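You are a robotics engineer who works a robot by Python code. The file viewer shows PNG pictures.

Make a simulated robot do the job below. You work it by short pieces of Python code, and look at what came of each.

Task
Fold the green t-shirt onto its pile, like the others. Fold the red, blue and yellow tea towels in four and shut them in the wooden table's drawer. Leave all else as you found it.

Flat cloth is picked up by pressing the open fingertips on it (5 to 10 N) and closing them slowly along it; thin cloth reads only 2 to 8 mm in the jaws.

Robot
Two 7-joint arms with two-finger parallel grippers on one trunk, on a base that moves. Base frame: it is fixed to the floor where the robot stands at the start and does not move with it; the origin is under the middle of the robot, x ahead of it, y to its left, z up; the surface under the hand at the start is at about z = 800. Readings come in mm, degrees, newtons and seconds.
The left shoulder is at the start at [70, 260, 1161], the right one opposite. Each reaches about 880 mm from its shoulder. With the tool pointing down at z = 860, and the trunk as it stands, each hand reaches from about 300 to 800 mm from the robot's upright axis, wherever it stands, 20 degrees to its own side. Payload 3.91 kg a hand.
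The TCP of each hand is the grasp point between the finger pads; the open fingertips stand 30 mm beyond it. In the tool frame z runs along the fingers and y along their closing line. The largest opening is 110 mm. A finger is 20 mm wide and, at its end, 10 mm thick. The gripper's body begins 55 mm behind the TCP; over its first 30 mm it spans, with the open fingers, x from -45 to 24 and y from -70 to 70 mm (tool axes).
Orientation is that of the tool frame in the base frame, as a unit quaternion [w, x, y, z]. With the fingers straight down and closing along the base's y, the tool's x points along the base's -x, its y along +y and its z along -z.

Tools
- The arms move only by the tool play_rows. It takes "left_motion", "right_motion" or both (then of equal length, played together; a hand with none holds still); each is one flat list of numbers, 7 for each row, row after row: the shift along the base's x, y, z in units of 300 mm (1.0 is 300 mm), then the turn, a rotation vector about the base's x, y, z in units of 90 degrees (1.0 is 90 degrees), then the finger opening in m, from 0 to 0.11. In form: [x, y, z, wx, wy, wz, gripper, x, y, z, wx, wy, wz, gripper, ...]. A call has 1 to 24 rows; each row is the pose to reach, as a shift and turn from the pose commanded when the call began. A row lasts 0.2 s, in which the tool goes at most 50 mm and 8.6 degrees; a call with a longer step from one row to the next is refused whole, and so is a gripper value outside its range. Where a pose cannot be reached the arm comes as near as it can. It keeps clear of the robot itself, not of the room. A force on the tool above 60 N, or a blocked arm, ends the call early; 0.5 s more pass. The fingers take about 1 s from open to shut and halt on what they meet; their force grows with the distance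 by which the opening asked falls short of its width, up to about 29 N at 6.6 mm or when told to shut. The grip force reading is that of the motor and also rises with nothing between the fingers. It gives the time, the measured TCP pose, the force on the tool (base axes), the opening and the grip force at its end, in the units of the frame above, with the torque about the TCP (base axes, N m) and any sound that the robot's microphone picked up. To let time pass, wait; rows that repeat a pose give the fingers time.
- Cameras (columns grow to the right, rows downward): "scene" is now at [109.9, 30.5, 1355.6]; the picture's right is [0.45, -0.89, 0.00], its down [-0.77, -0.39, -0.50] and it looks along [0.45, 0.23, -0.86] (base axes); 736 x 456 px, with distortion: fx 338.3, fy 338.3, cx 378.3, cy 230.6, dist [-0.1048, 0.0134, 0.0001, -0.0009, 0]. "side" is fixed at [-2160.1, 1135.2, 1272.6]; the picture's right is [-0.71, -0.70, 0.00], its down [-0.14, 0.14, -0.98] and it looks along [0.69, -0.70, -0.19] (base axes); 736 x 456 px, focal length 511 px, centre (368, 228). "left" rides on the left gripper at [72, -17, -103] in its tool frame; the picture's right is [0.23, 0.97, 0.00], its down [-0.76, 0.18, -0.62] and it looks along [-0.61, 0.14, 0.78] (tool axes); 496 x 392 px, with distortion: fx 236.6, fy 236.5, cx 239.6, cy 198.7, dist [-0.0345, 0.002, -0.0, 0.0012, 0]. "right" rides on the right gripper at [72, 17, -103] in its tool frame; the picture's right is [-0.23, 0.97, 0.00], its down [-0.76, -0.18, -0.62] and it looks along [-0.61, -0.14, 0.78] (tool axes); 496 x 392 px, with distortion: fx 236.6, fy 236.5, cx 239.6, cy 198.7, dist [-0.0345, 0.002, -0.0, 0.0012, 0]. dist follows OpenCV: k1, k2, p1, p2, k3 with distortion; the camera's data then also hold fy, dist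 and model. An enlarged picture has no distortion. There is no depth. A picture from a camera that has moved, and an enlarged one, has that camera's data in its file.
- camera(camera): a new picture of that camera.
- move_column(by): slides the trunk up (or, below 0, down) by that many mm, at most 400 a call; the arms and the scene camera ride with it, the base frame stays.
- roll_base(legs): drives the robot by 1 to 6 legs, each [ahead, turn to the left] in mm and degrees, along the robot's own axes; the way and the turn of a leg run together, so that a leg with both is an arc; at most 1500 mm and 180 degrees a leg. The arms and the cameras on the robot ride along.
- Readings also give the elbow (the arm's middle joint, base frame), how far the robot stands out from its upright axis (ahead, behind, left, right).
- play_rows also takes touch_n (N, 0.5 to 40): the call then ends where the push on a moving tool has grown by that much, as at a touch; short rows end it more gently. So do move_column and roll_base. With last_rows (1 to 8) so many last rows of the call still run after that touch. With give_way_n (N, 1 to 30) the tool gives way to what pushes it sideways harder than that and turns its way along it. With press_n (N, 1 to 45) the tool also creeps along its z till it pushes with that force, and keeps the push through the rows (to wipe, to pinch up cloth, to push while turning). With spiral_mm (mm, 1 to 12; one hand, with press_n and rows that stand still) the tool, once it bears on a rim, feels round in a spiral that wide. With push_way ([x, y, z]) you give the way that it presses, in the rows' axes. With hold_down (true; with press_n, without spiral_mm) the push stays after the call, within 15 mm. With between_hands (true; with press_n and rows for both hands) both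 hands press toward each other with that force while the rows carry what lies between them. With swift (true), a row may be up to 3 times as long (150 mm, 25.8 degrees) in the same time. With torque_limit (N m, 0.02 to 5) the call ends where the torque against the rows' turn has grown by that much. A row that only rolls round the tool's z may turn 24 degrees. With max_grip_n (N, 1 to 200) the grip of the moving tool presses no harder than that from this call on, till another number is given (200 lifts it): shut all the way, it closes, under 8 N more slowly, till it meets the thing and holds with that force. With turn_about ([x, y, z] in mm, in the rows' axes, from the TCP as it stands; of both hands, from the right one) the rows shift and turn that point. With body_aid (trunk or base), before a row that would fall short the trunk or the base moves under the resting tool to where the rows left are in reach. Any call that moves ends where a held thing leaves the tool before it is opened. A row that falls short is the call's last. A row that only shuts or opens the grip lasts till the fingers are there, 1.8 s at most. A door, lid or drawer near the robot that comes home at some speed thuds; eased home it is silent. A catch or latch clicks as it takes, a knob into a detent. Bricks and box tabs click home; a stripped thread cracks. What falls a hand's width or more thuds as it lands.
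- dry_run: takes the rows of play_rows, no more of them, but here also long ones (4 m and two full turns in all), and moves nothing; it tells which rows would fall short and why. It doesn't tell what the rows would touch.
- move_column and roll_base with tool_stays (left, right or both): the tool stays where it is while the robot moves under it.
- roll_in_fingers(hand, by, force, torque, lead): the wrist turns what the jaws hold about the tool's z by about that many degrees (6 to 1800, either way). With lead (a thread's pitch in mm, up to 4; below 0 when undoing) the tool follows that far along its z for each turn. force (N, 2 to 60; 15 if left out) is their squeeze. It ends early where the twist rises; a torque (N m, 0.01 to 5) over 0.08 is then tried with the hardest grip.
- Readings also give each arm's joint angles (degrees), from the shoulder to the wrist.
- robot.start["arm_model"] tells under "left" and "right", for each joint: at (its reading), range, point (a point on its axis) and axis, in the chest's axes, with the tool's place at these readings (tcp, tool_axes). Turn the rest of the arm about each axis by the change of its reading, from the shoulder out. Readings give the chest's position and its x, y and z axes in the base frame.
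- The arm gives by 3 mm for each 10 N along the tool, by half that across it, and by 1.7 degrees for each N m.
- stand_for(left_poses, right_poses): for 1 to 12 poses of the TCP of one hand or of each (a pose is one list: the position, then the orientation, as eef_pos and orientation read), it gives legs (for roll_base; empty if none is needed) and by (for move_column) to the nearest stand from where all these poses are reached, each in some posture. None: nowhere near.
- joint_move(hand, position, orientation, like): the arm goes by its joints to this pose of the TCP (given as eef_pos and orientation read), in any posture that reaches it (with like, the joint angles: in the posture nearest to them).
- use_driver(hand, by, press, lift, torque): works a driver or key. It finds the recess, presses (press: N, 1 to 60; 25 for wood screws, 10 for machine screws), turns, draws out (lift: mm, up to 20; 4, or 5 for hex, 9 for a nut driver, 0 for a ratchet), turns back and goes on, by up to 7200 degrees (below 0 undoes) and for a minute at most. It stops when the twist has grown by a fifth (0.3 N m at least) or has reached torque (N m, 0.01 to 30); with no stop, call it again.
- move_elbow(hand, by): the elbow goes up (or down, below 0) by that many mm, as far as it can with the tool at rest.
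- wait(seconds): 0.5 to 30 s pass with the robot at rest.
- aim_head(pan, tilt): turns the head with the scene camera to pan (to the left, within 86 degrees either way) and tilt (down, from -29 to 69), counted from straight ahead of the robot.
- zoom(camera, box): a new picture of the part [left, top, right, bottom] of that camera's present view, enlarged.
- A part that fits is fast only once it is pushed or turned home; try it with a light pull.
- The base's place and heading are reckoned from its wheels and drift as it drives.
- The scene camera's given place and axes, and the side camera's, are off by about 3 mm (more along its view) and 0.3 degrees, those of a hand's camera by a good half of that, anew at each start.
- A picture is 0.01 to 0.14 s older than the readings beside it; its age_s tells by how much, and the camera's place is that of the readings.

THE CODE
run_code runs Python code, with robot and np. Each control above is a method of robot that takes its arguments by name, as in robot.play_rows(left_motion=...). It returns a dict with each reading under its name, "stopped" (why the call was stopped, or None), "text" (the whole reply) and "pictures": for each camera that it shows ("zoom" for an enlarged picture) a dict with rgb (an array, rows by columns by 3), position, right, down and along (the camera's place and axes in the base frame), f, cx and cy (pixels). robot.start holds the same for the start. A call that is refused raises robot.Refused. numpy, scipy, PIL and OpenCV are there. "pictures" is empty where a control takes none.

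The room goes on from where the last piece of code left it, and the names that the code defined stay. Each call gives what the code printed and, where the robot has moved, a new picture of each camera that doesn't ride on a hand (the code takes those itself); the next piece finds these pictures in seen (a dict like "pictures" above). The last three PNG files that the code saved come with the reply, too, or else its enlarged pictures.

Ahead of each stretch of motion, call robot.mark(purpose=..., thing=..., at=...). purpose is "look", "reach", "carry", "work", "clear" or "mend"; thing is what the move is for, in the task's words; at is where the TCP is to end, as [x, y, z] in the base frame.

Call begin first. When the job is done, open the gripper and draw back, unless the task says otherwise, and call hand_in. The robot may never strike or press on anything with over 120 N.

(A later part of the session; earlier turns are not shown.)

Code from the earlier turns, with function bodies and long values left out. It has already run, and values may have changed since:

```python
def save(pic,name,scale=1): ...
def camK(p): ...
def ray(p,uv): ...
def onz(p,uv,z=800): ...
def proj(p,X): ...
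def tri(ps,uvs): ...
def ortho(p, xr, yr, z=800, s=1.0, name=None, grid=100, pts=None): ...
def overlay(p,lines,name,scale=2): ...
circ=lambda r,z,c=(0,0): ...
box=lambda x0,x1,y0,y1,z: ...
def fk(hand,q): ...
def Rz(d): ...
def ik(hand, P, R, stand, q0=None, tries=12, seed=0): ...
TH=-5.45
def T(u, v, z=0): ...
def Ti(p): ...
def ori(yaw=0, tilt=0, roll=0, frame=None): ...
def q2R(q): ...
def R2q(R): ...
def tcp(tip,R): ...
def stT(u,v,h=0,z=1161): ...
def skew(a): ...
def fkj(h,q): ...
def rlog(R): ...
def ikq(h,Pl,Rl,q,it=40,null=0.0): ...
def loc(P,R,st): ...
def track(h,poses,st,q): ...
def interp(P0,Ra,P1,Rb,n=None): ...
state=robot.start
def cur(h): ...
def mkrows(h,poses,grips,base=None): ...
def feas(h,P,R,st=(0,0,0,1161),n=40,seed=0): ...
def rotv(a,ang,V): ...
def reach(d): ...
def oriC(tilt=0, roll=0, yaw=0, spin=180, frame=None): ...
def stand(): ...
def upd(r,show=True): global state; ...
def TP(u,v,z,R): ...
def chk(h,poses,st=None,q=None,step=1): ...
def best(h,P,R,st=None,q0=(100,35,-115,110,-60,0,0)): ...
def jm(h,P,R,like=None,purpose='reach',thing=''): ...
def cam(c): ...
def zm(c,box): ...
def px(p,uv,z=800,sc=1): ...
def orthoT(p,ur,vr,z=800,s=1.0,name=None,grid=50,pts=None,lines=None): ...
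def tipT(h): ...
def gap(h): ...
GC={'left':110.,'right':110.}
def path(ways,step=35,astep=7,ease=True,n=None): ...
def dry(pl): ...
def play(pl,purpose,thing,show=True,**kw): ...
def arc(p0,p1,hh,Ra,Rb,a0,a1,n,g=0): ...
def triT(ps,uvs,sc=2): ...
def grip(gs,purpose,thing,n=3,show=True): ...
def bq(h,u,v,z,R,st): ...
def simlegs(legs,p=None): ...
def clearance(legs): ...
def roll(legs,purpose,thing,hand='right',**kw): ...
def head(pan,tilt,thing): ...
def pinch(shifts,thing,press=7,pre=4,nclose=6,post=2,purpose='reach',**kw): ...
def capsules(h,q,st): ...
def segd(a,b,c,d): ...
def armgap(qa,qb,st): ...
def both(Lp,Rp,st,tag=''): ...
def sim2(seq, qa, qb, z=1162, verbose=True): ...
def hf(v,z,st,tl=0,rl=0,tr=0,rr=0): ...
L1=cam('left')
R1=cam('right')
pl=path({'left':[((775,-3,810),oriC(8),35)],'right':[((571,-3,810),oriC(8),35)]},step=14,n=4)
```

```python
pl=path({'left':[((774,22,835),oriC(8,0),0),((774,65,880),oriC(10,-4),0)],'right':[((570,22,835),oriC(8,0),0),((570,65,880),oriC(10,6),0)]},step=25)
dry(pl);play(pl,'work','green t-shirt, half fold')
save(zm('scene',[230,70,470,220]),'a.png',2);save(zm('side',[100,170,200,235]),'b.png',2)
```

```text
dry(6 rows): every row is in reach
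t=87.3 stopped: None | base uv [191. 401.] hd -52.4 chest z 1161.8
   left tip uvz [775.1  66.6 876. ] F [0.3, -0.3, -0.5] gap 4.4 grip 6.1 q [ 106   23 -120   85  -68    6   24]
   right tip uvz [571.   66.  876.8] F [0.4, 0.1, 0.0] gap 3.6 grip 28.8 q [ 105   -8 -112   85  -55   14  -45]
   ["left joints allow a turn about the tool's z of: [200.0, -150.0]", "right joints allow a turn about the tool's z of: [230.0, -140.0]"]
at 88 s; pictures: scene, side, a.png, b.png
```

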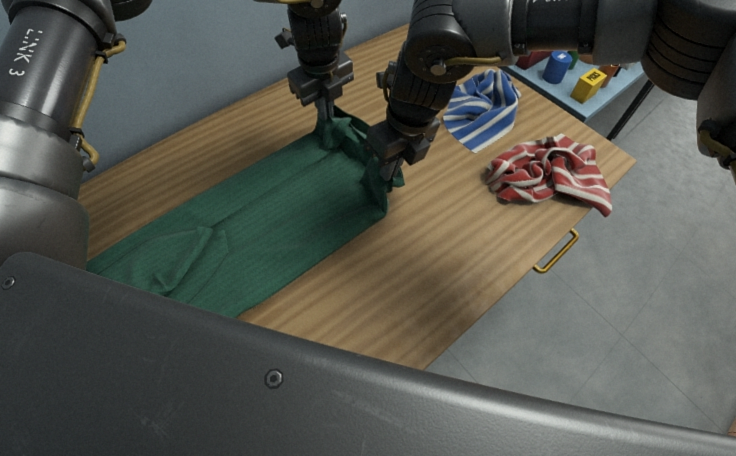

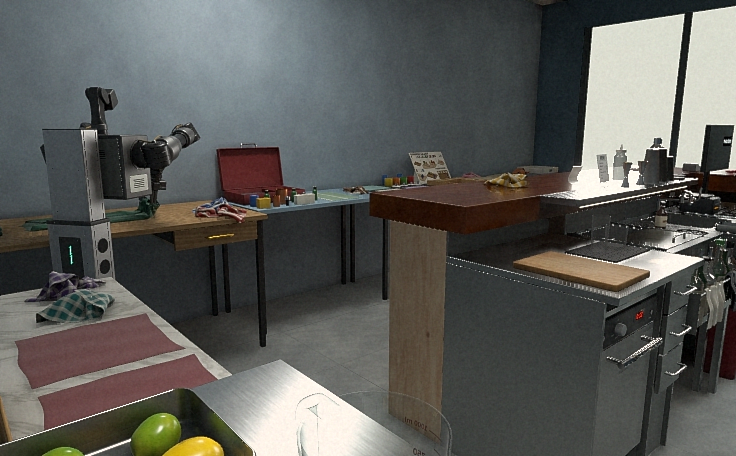

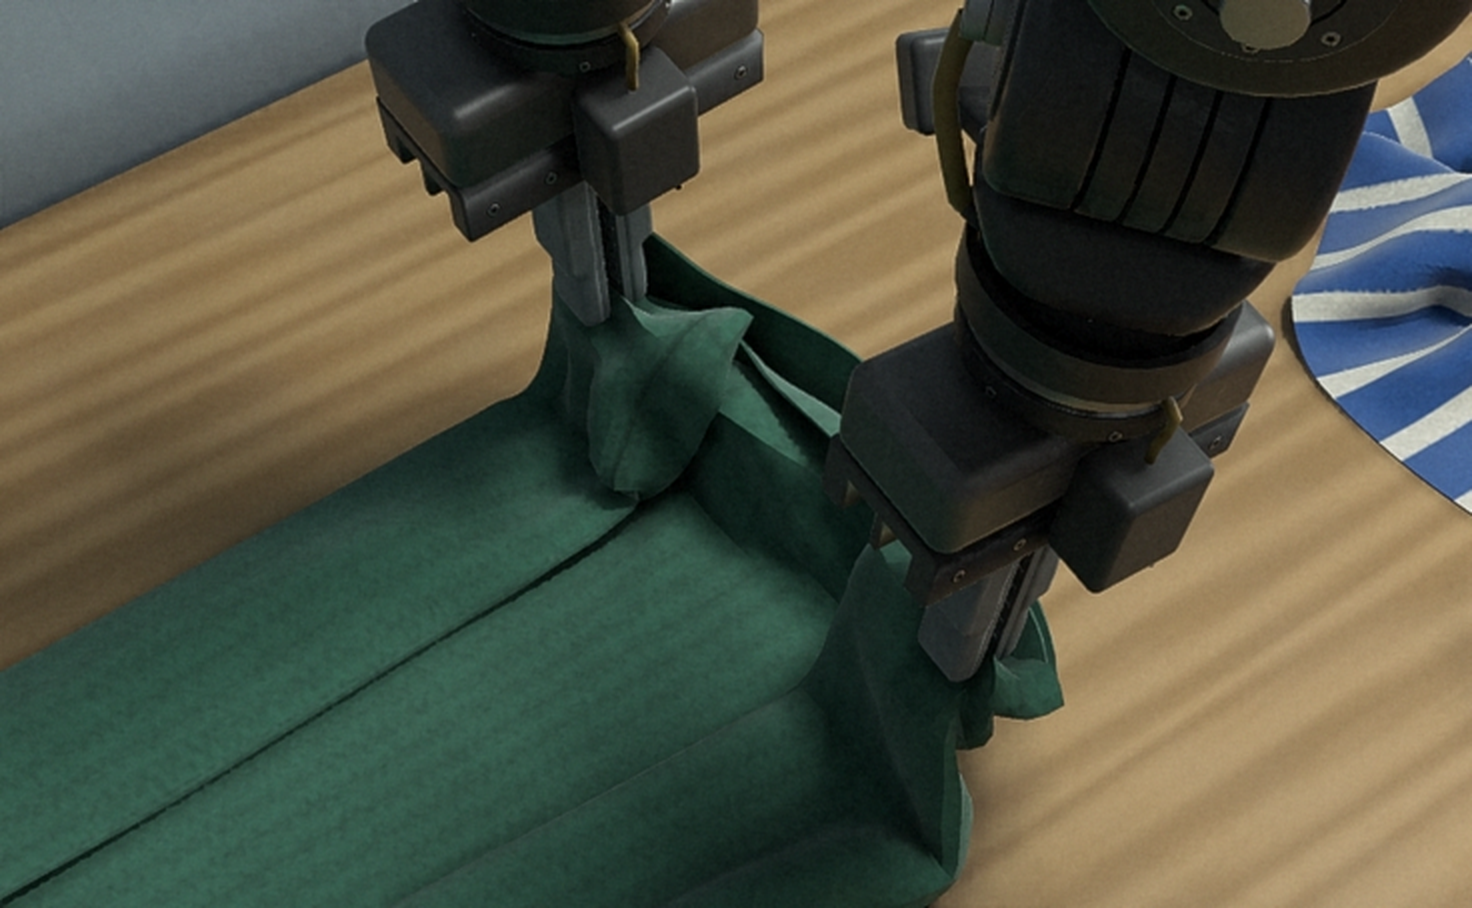

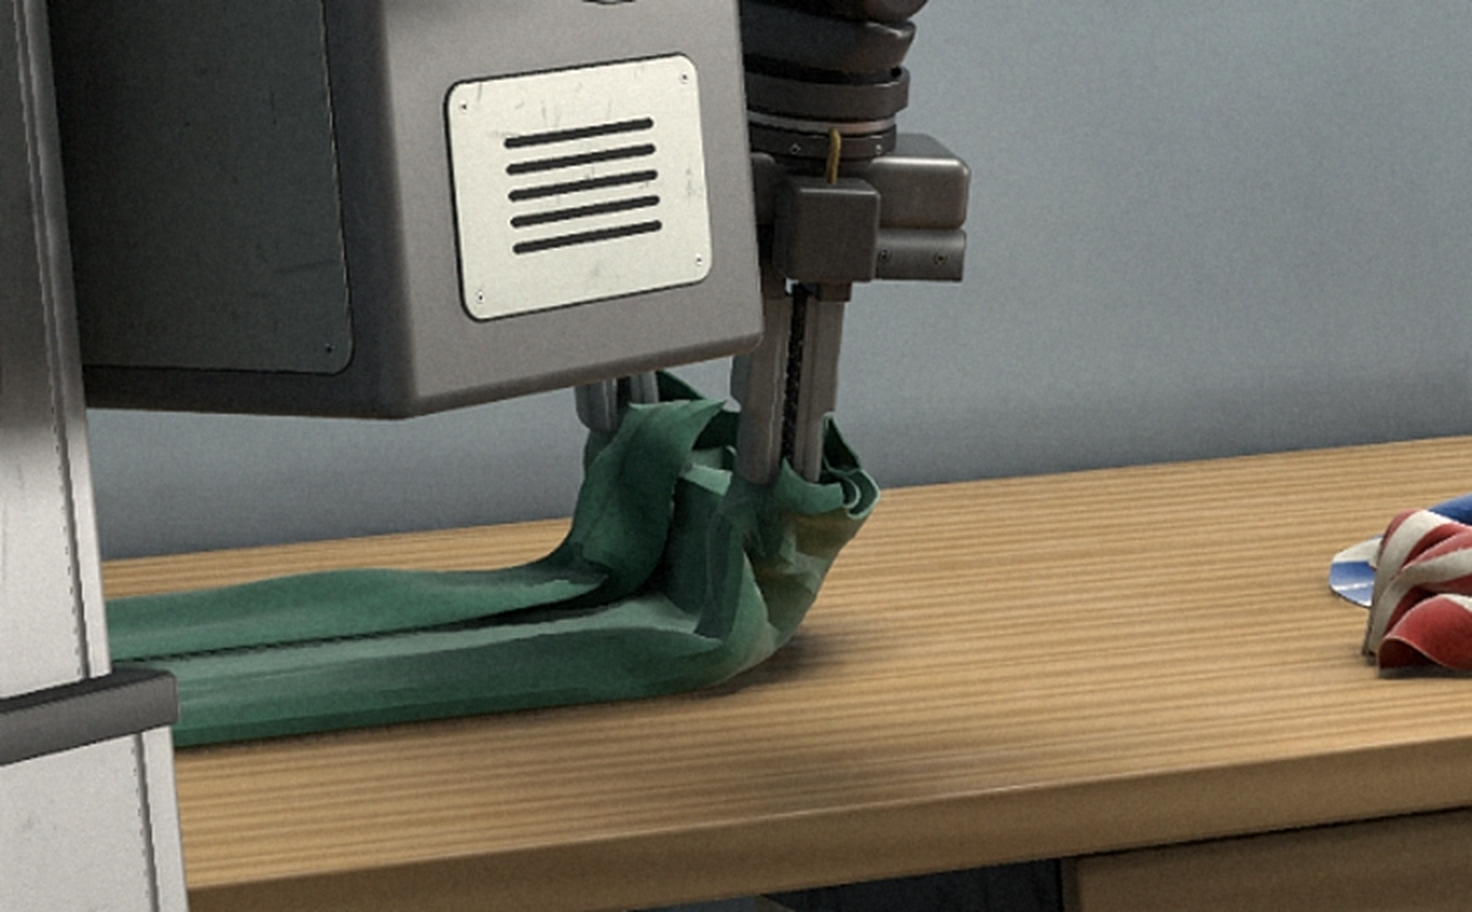

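```python
pl=path({'left':[((776,130,945),oriC(12,-10),0),((777,200,1012),oriC(15,-15),0)],'right':[((569,130,945),oriC(12,14),0),((568,200,1012),oriC(15,20),0)]},step=30)
dry(pl);play(pl,'work','green t-shirt, half fold')
save(zm('scene',[130,60,470,270]),'a.png',2);save(zm('side',[80,150,200,235]),'b.png',2)
x,y,hd=state['robot x, y, heading'];A=(*Ti([x,y,0])[:2],hd-TH)
mv1=[-122,26];mv2=[45,29]
B=tuple(simlegs([mv1],A)[-1]);C=tuple(simlegs([mv2],B)[-1]);print(np.round(B),np.round(C))
def hf(v,z,st,tl=0,rl=0,tr=0,rr=0): return ((777,v,z),oriC(tl,rl),(568,v,z),oriC(tr,rr),st)
_=sim2([hf(200,1012,A,15,-15,15,20),hf(200,1012,B,15,-15,15,20),hf(300,1085,B,15,-20,15,20),hf(400,1020,B,12,-25,15,20),hf(400,1020,C,12,-25,15,20),hf(500,930,C,10,-30,15,10),hf(595,830,C,10,-35,15,0)],state['left_joint angles'],state['right_joint angles'])
```

```text
dry(9 rows): every row is in reach
t=90.0 stopped: None | base uv [191. 401.] hd -52.4 chest z 1161.8
   left tip uvz [ 777.   199.4 1011.7] F [0.1, -0.4, -0.9] gap 4.4 grip 6.2 q [ 130   48 -121  123  -72    2   35]
   right tip uvz [ 567.2  200.1 1011.5] F [0.3, 0.3, 0.2] gap 3.6 grip 28.8 q [111  -6 -93  97 -56  18 -26]
   ["left joints allow a turn about the tool's z of: [210.0, -130.0]", "right joints allow a turn about the tool's z of: [200.0, -160.0]"]
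[ 97. 478. -26.] [141. 468.   3.]
0 errL 0 errR 0 gap 79 [ 111   -2 -117   50  -64   21   -3] [ 111   22 -100  100  -59   18  -29]
1 errL 0 errR 0 gap 80 [ 119   19 -108   76  -67   15    0] [119  11 -95  98 -60  22 -15]
2 errL 0 errR 0 gap 83 [ 113   39 -105   95  -62    8   -2] [114  -2 -96  99 -56  12  -6]
3 errL 0 errR 0 gap 90 [ 109   -1 -102   66  -57   19  -13] [121  28 -98 138 -63   1  29]
4 errL 0 errR 0 gap 90 [  97   16 -100   79  -52   13  -21] [ 114    1 -107  123  -64   -6   35]
5 errL 0 errR 0 gap 88 [ 84  28 -97  78 -46  12 -37] [  96  -20 -106   92  -78   -9   25]
at 91 s; pictures: scene, side, a.png, b.png
```

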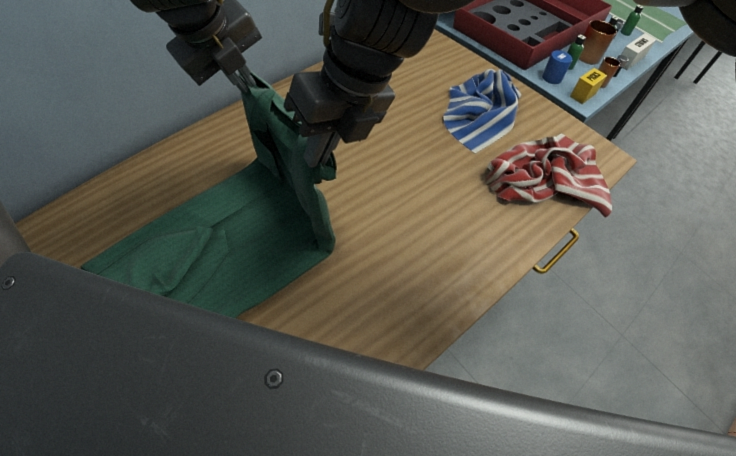

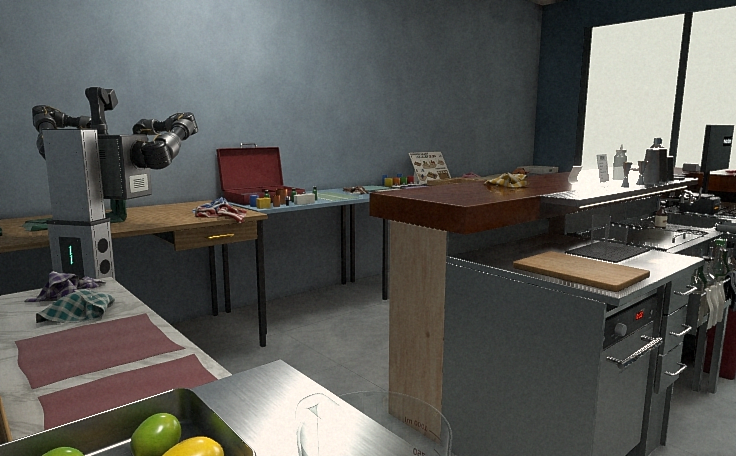

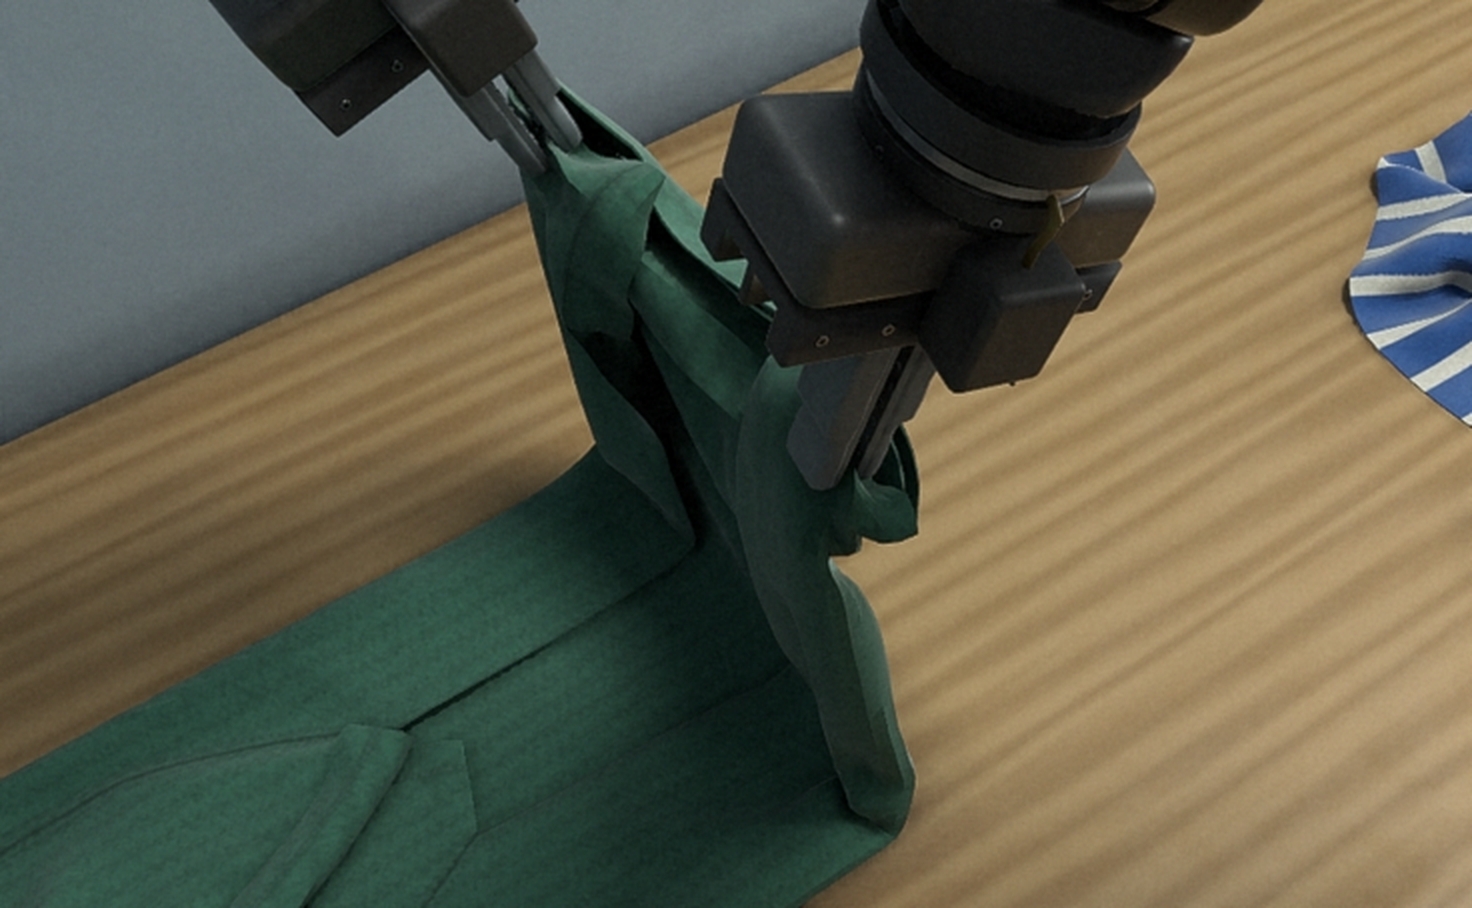

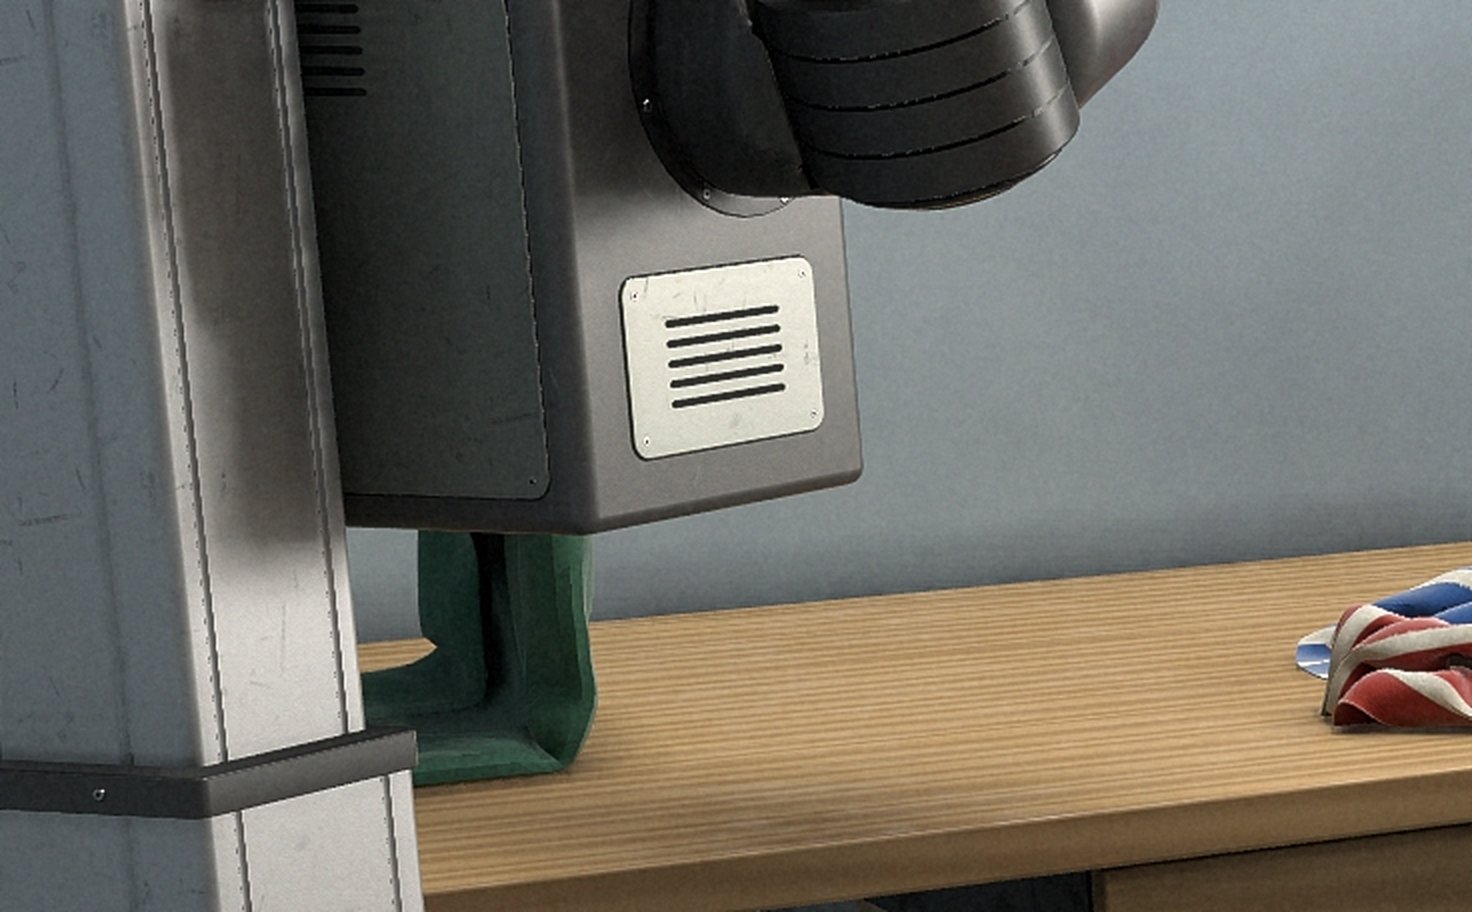

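```python
r=roll([mv1],'work','green t-shirt, half fold',tool_stays='both')
pl=path({'left':[((777,295,1080),oriC(15,-20),0),((777,400,1020),oriC(12,-25),0)],'right':[((568,295,1080),oriC(15,20),0),((568,400,1020),oriC(15,20),0)]},step=30)
t=dry(pl)
if 'every row' in t and not r['stopped']:
    play(pl,'work','green t-shirt, half fold')
```

```text
t=95.3 stopped: None | base uv [ 98. 477.] hd -26.6 chest z 1161.8
   left tip uvz [ 776.9  195.  1011.2] F [0.2, 0.1, -0.4] gap 4.4 grip 6.2 q [ 112   -3 -122   50  -60   25   -1]
   right tip uvz [ 567.9  196.  1011.2] F [0.3, 0.3, 0.1] gap 3.6 grip 29.0 q [ 111   22 -100  100  -58   18  -29]
dry(11 rows): every row is in reach
t=98.1 stopped: None | base uv [ 98. 477.] hd -26.6 chest z 1162.0
   left tip uvz [ 776.9  399.7 1019.5] F [-0.1, 0.0, 0.0] gap 4.4 grip 5.6 q [ 118   38 -114   96  -56   11    1]
   right tip uvz [ 567.9  400.3 1019.8] F [0.4, 0.6, 0.2] gap 3.6 grip 29.2 q [112  -2 -94  98 -58  11  -6]
   ["left joints allow a turn about the tool's z of: [180.0, -180.0]", "right joints allow a turn about the tool's z of: [180.0, -180.0]"]
at 98 s; pictures: scene, side
```

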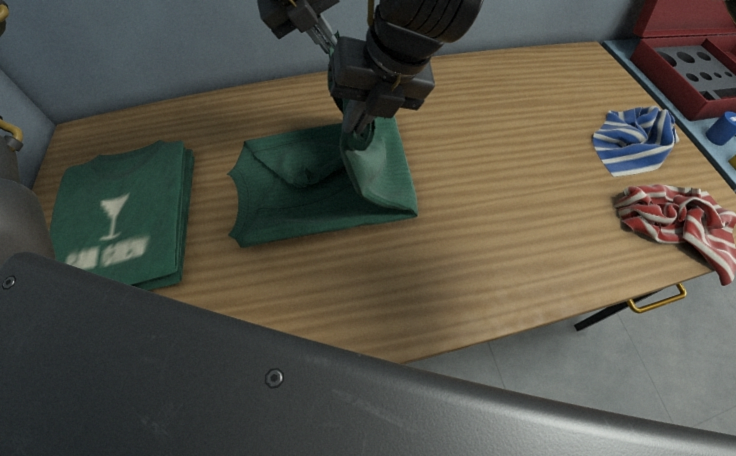

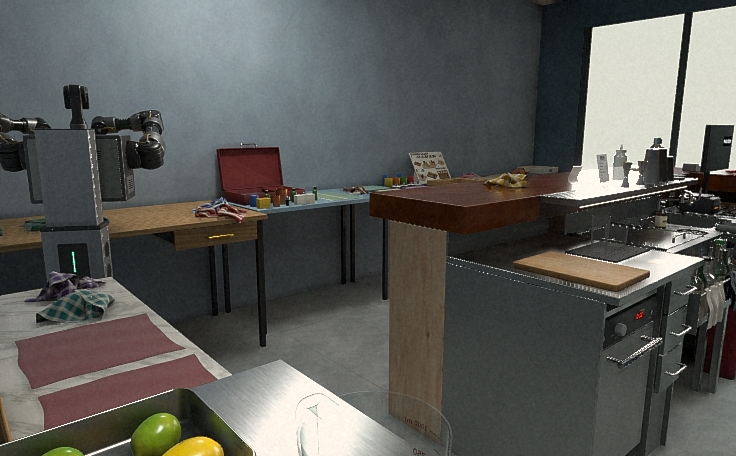

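```python
S=cam('scene');orthoT(S,(400,1000),(150,1100),808,1.4,'a.png')
r=roll([[40,30]],'work','green t-shirt, half fold',tool_stays='both')
pl=path({'left':[((777,490,935),oriC(10,-30),0),((777,550,865),oriC(10,-34),0)],'right':[((568,490,935),oriC(15,12),0),((568,550,865),oriC(15,4),0)]},step=30)
t=dry(pl)
S=cam('scene');orthoT(S,(400,1000),(150,1100),808,1.4,'b.png')
```

```text
t=103.5 stopped: None | base uv [134. 469.] hd 2.7 chest z 1161.6
   left tip uvz [ 776.5  391.2 1019.4] F [0.2, 0.0, 0.0] gap 4.4 grip 5.8 q [ 112   -4 -109   65  -51   25  -10]
   right tip uvz [ 567.8  393.6 1019.5] F [0.3, 0.4, 0.3] gap 3.6 grip 29.3 q [118  29 -94 138 -66   1  29]
dry(10 rows): every row is in reach
at 104 s; pictures: scene, side, a.png, b.png
```

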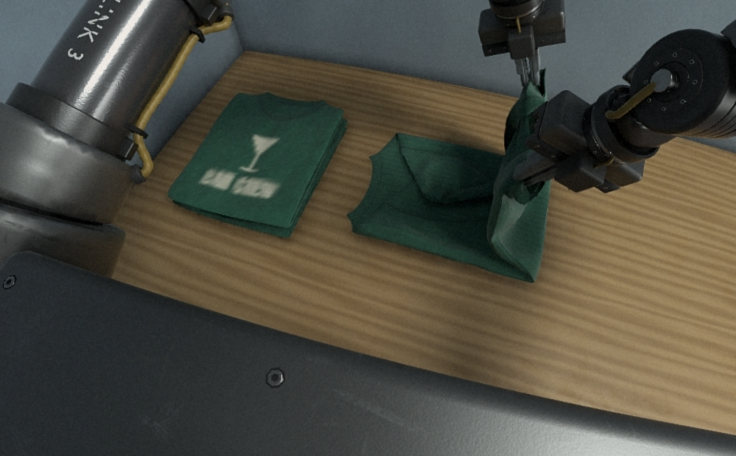

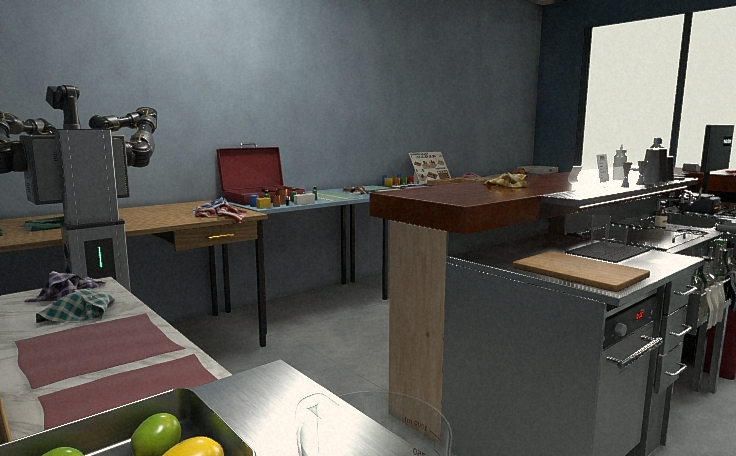

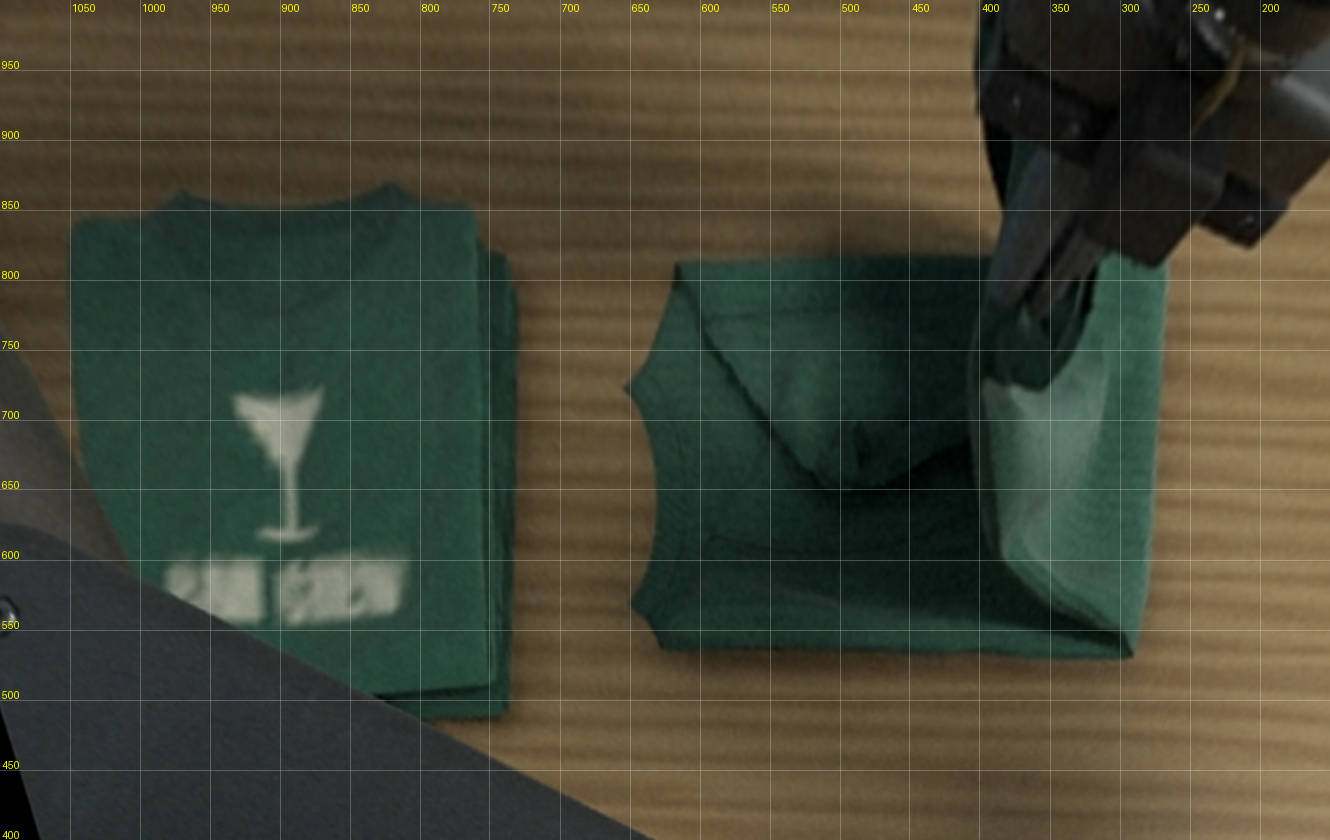

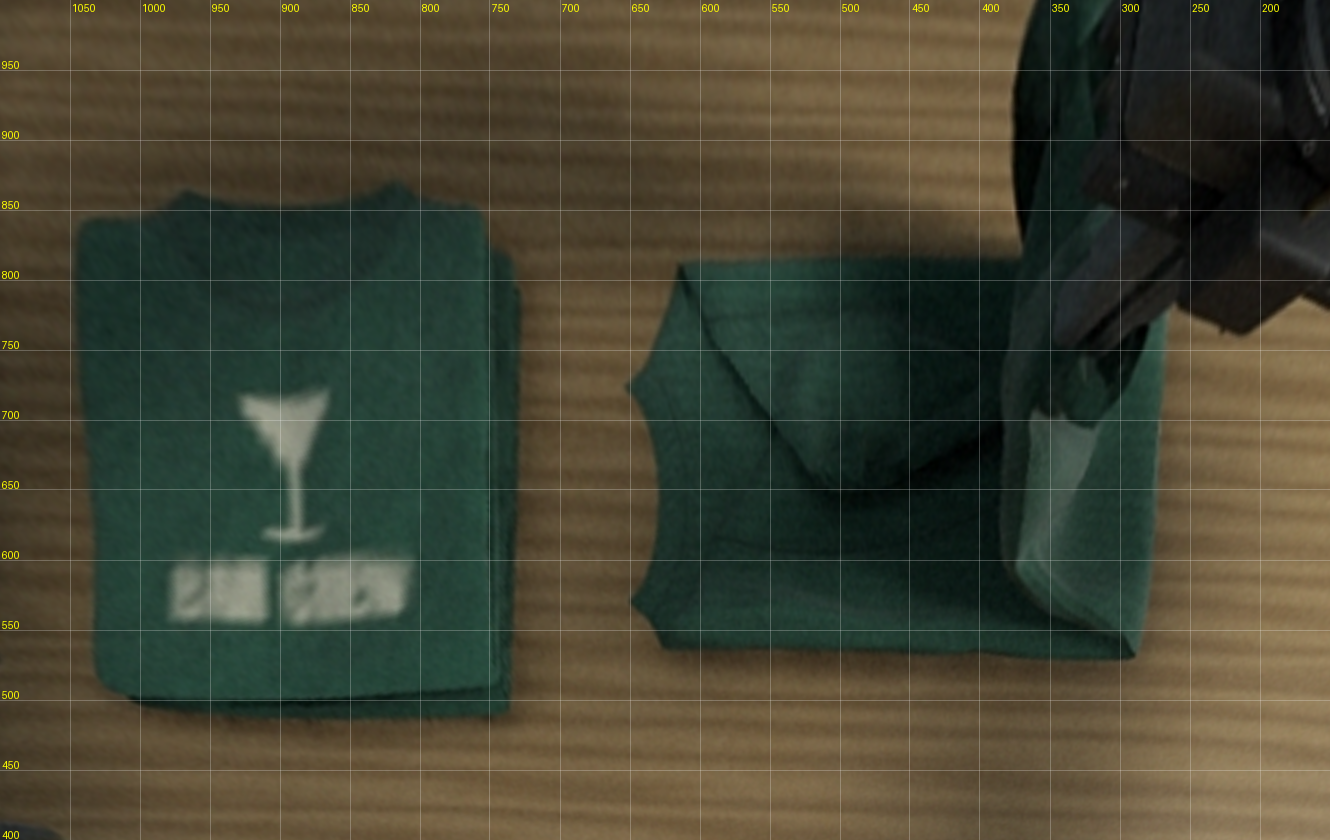

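```python
pl=path({'left':[((777,490,940),oriC(10,-30),0),((778,572,858),oriC(10,-35),0)],'right':[((568,490,940),oriC(15,12),0),((567,572,858),oriC(15,2),0)]},step=30)
t=dry(pl)
if 'every row' in t: play(pl,'work','green t-shirt, half fold')
S=cam('scene');orthoT(S,(450,900),(230,750),815,2.2,'a.png');save(zm('scene',[320,90,580,300]),'b.png',2)
```

```text
dry(11 rows): every row is in reach
t=106.5 stopped: None | base uv [134. 469.] hd 2.6 chest z 1162.4
   left tip uvz [778.  572.1 858. ] F [0.3, 0.4, 0.2] gap 4.4 grip 5.8 q [  93   24 -112   80  -35   17  -26]
   right tip uvz [566.8 572.  858. ] F [-0.1, 0.1, 0.3] gap 3.6 grip 29.4 q [ 103  -16 -108  102  -72   -6   30]
   ["left joints allow a turn about the tool's z of: [160.0, -220.0]", "right joints allow a turn about the tool's z of: [140.0, -150.0]"]
at 107 s; pictures: scene, side, a.png, b.png
```

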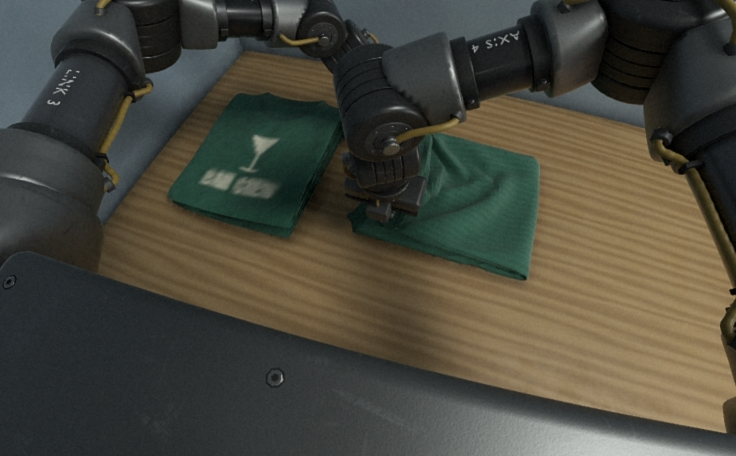

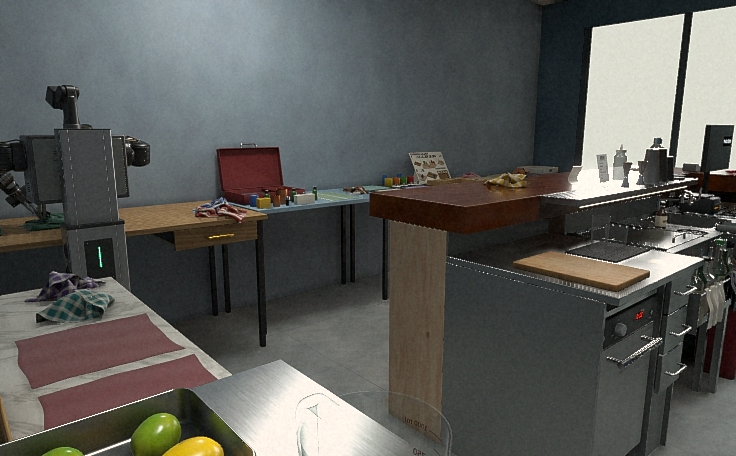

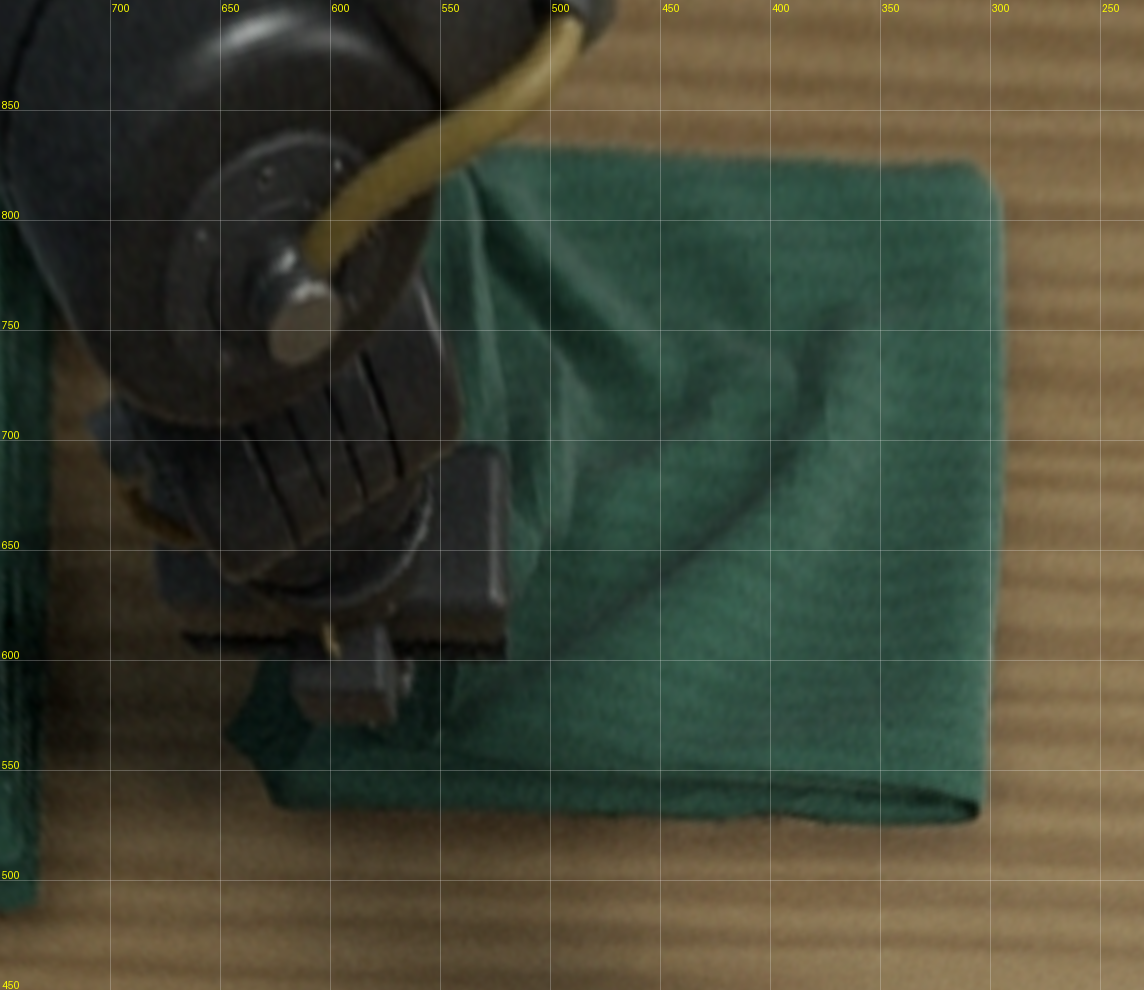

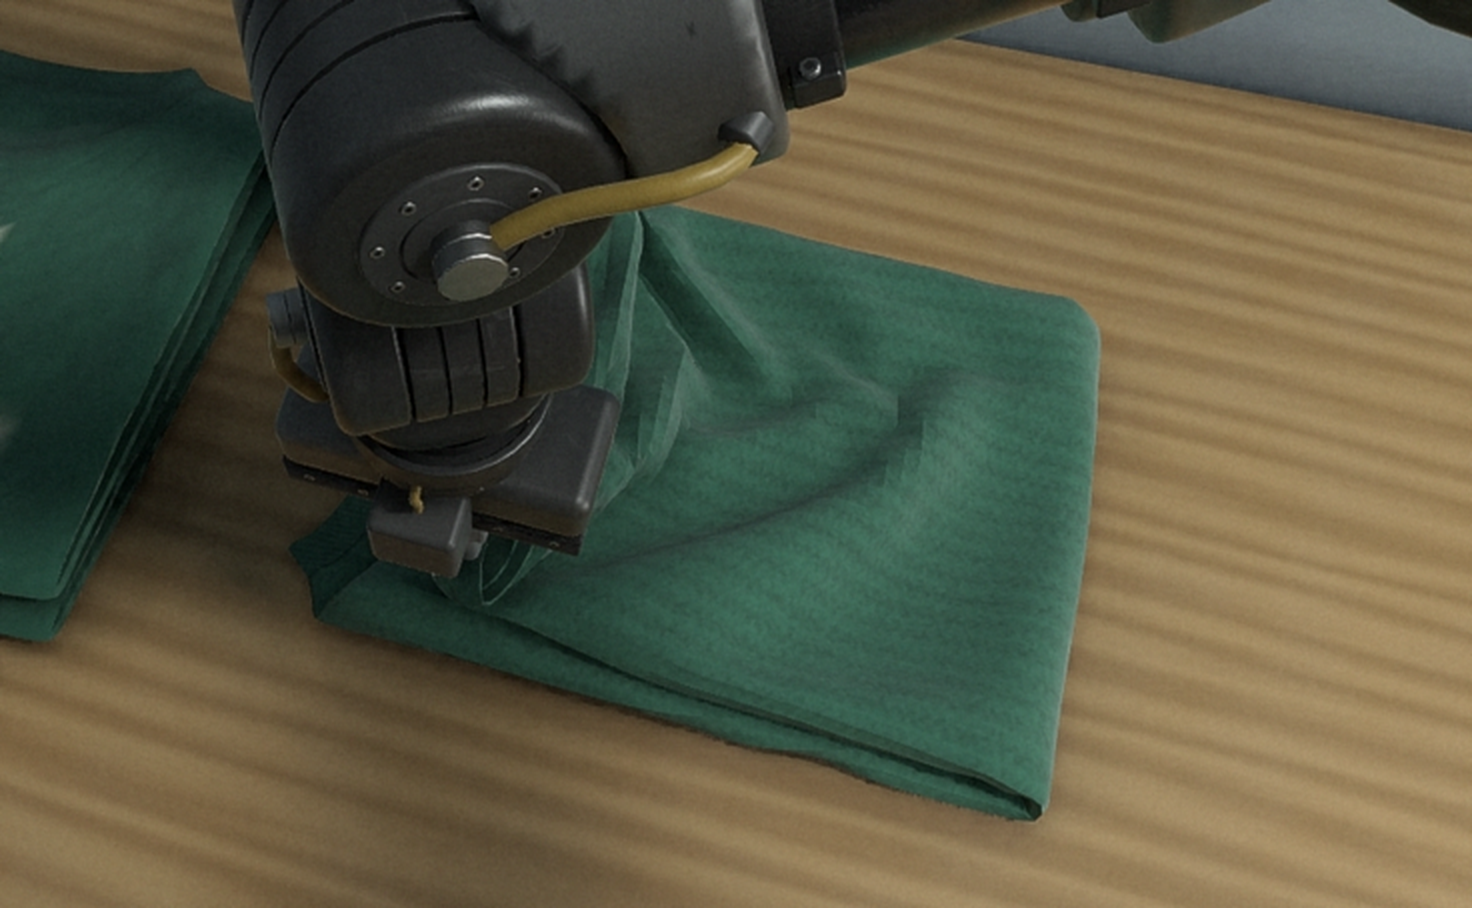

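```python
L1=cam('left');R1=cam('right');save(L1,'l.png',2);save(R1,'r.png',2);save(zm('side',[0,180,80,235]),'b.png',2)
```

```text
at 107 s; pictures: l.png, r.png, b.png
```

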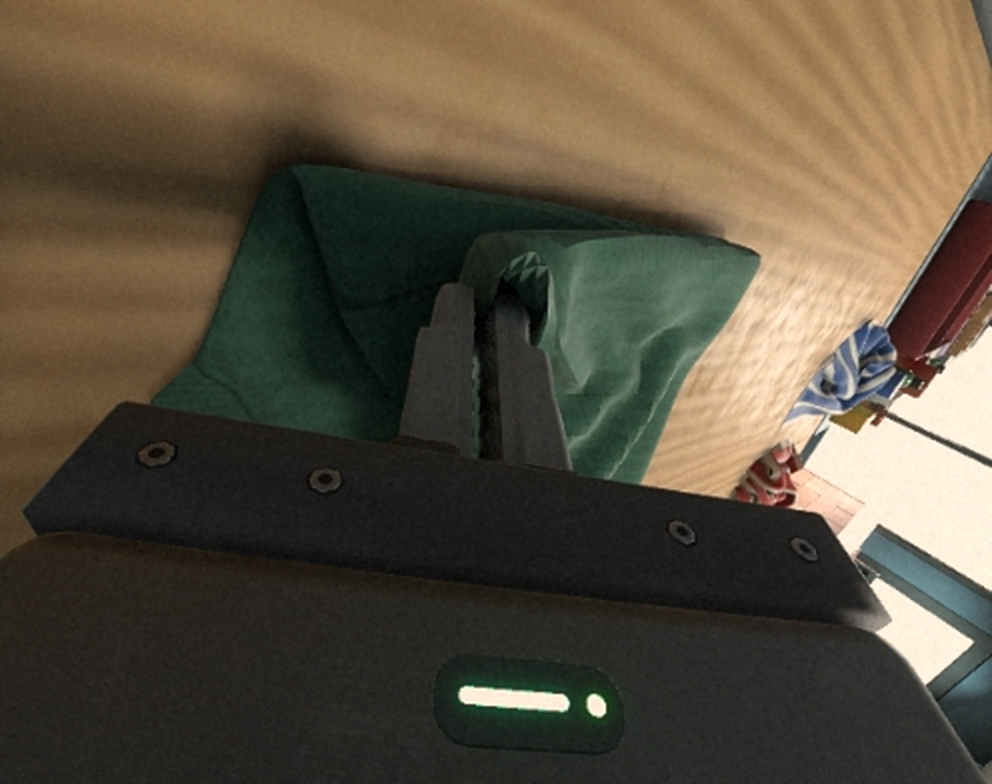

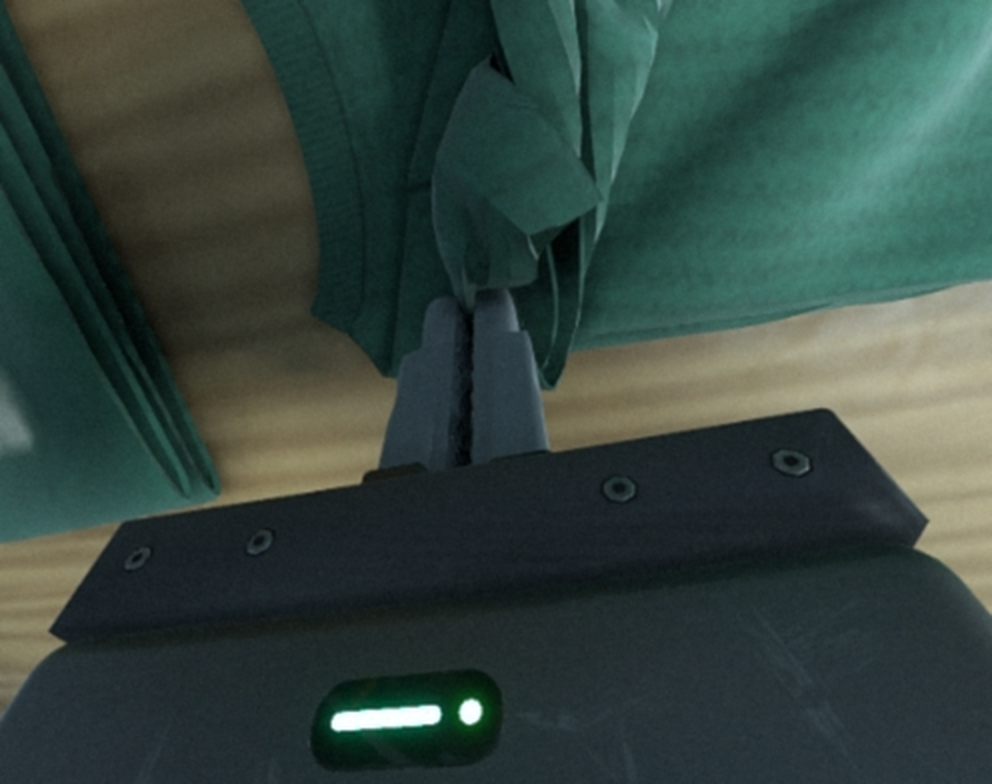

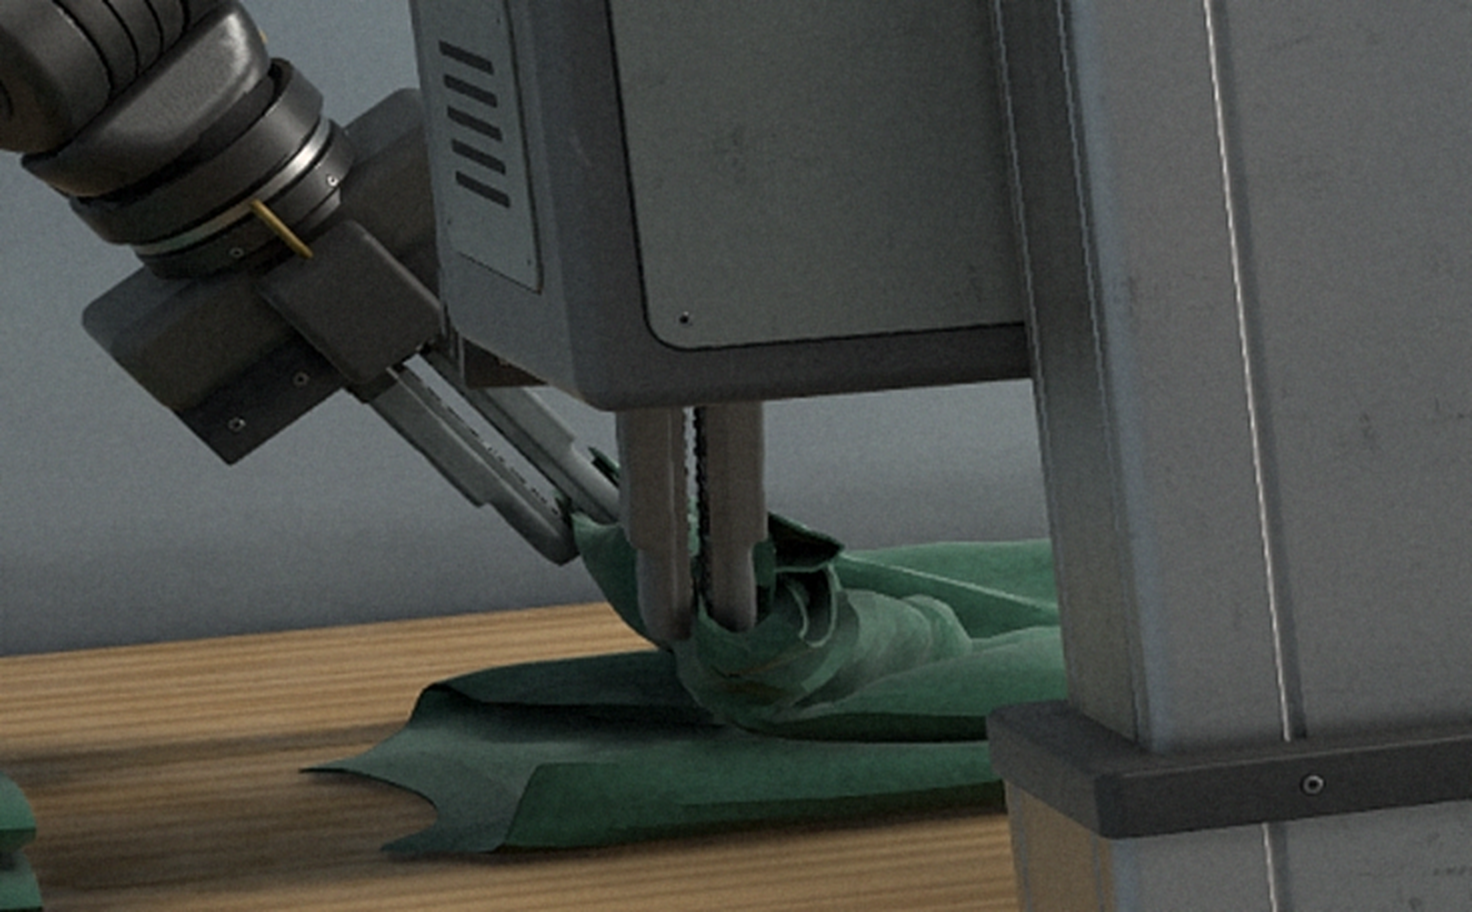

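```python
pl=path({'left':[((778,594,852),oriC(10,-42),0)],'right':[((566,588,852),oriC(17,0),0)]},step=10,n=3)
t=dry(pl)
if 'every row' in t: play(pl,'work','green t-shirt, half fold',show=False)
pl=path({'left':[((778,603,853),oriC(10,-42),26),((778,630,875),oriC(10,-40),34),((778,620,950),oriC(10,-25),36)],'right':[((566,597,853),oriC(17,2),26),((562,622,872),oriC(17,10),34),((560,590,950),oriC(15,12),36)]},step=20)
t=dry(pl)
if 'every row' in t: play(pl,'clear','green t-shirt')
S=cam('scene');orthoT(S,(450,900),(230,750),815,2.2,'a.png');L1=cam('left');R1=cam('right');save(R1,'r.png',2);save(zm('side',[0,180,80,235]),'b.png',2)
```

```text
dry(3 rows): every row is in reach
dry(9 rows): every row is in reach
t=110.1 stopped: None | base uv [134. 469.] hd 2.6 chest z 1161.2
   left tip uvz [778.7 620.7 950.3] F [-0.1, 0.1, 0.0] gap 34.0 grip 0.1 q [ 108   25 -116   83  -46   22  -23]
   right tip uvz [559.4 590.5 949.6] F [-0.1, 0.1, 0.4] gap 34.0 grip 0.2 q [111  -9 -98 109 -71  -3  33]
   ["left joints allow a turn about the tool's z of: [160.0, -210.0]", "right joints allow a turn about the tool's z of: [140.0, -210.0]"]
at 110 s; pictures: scene, side, a.png, r.png, b.png
```

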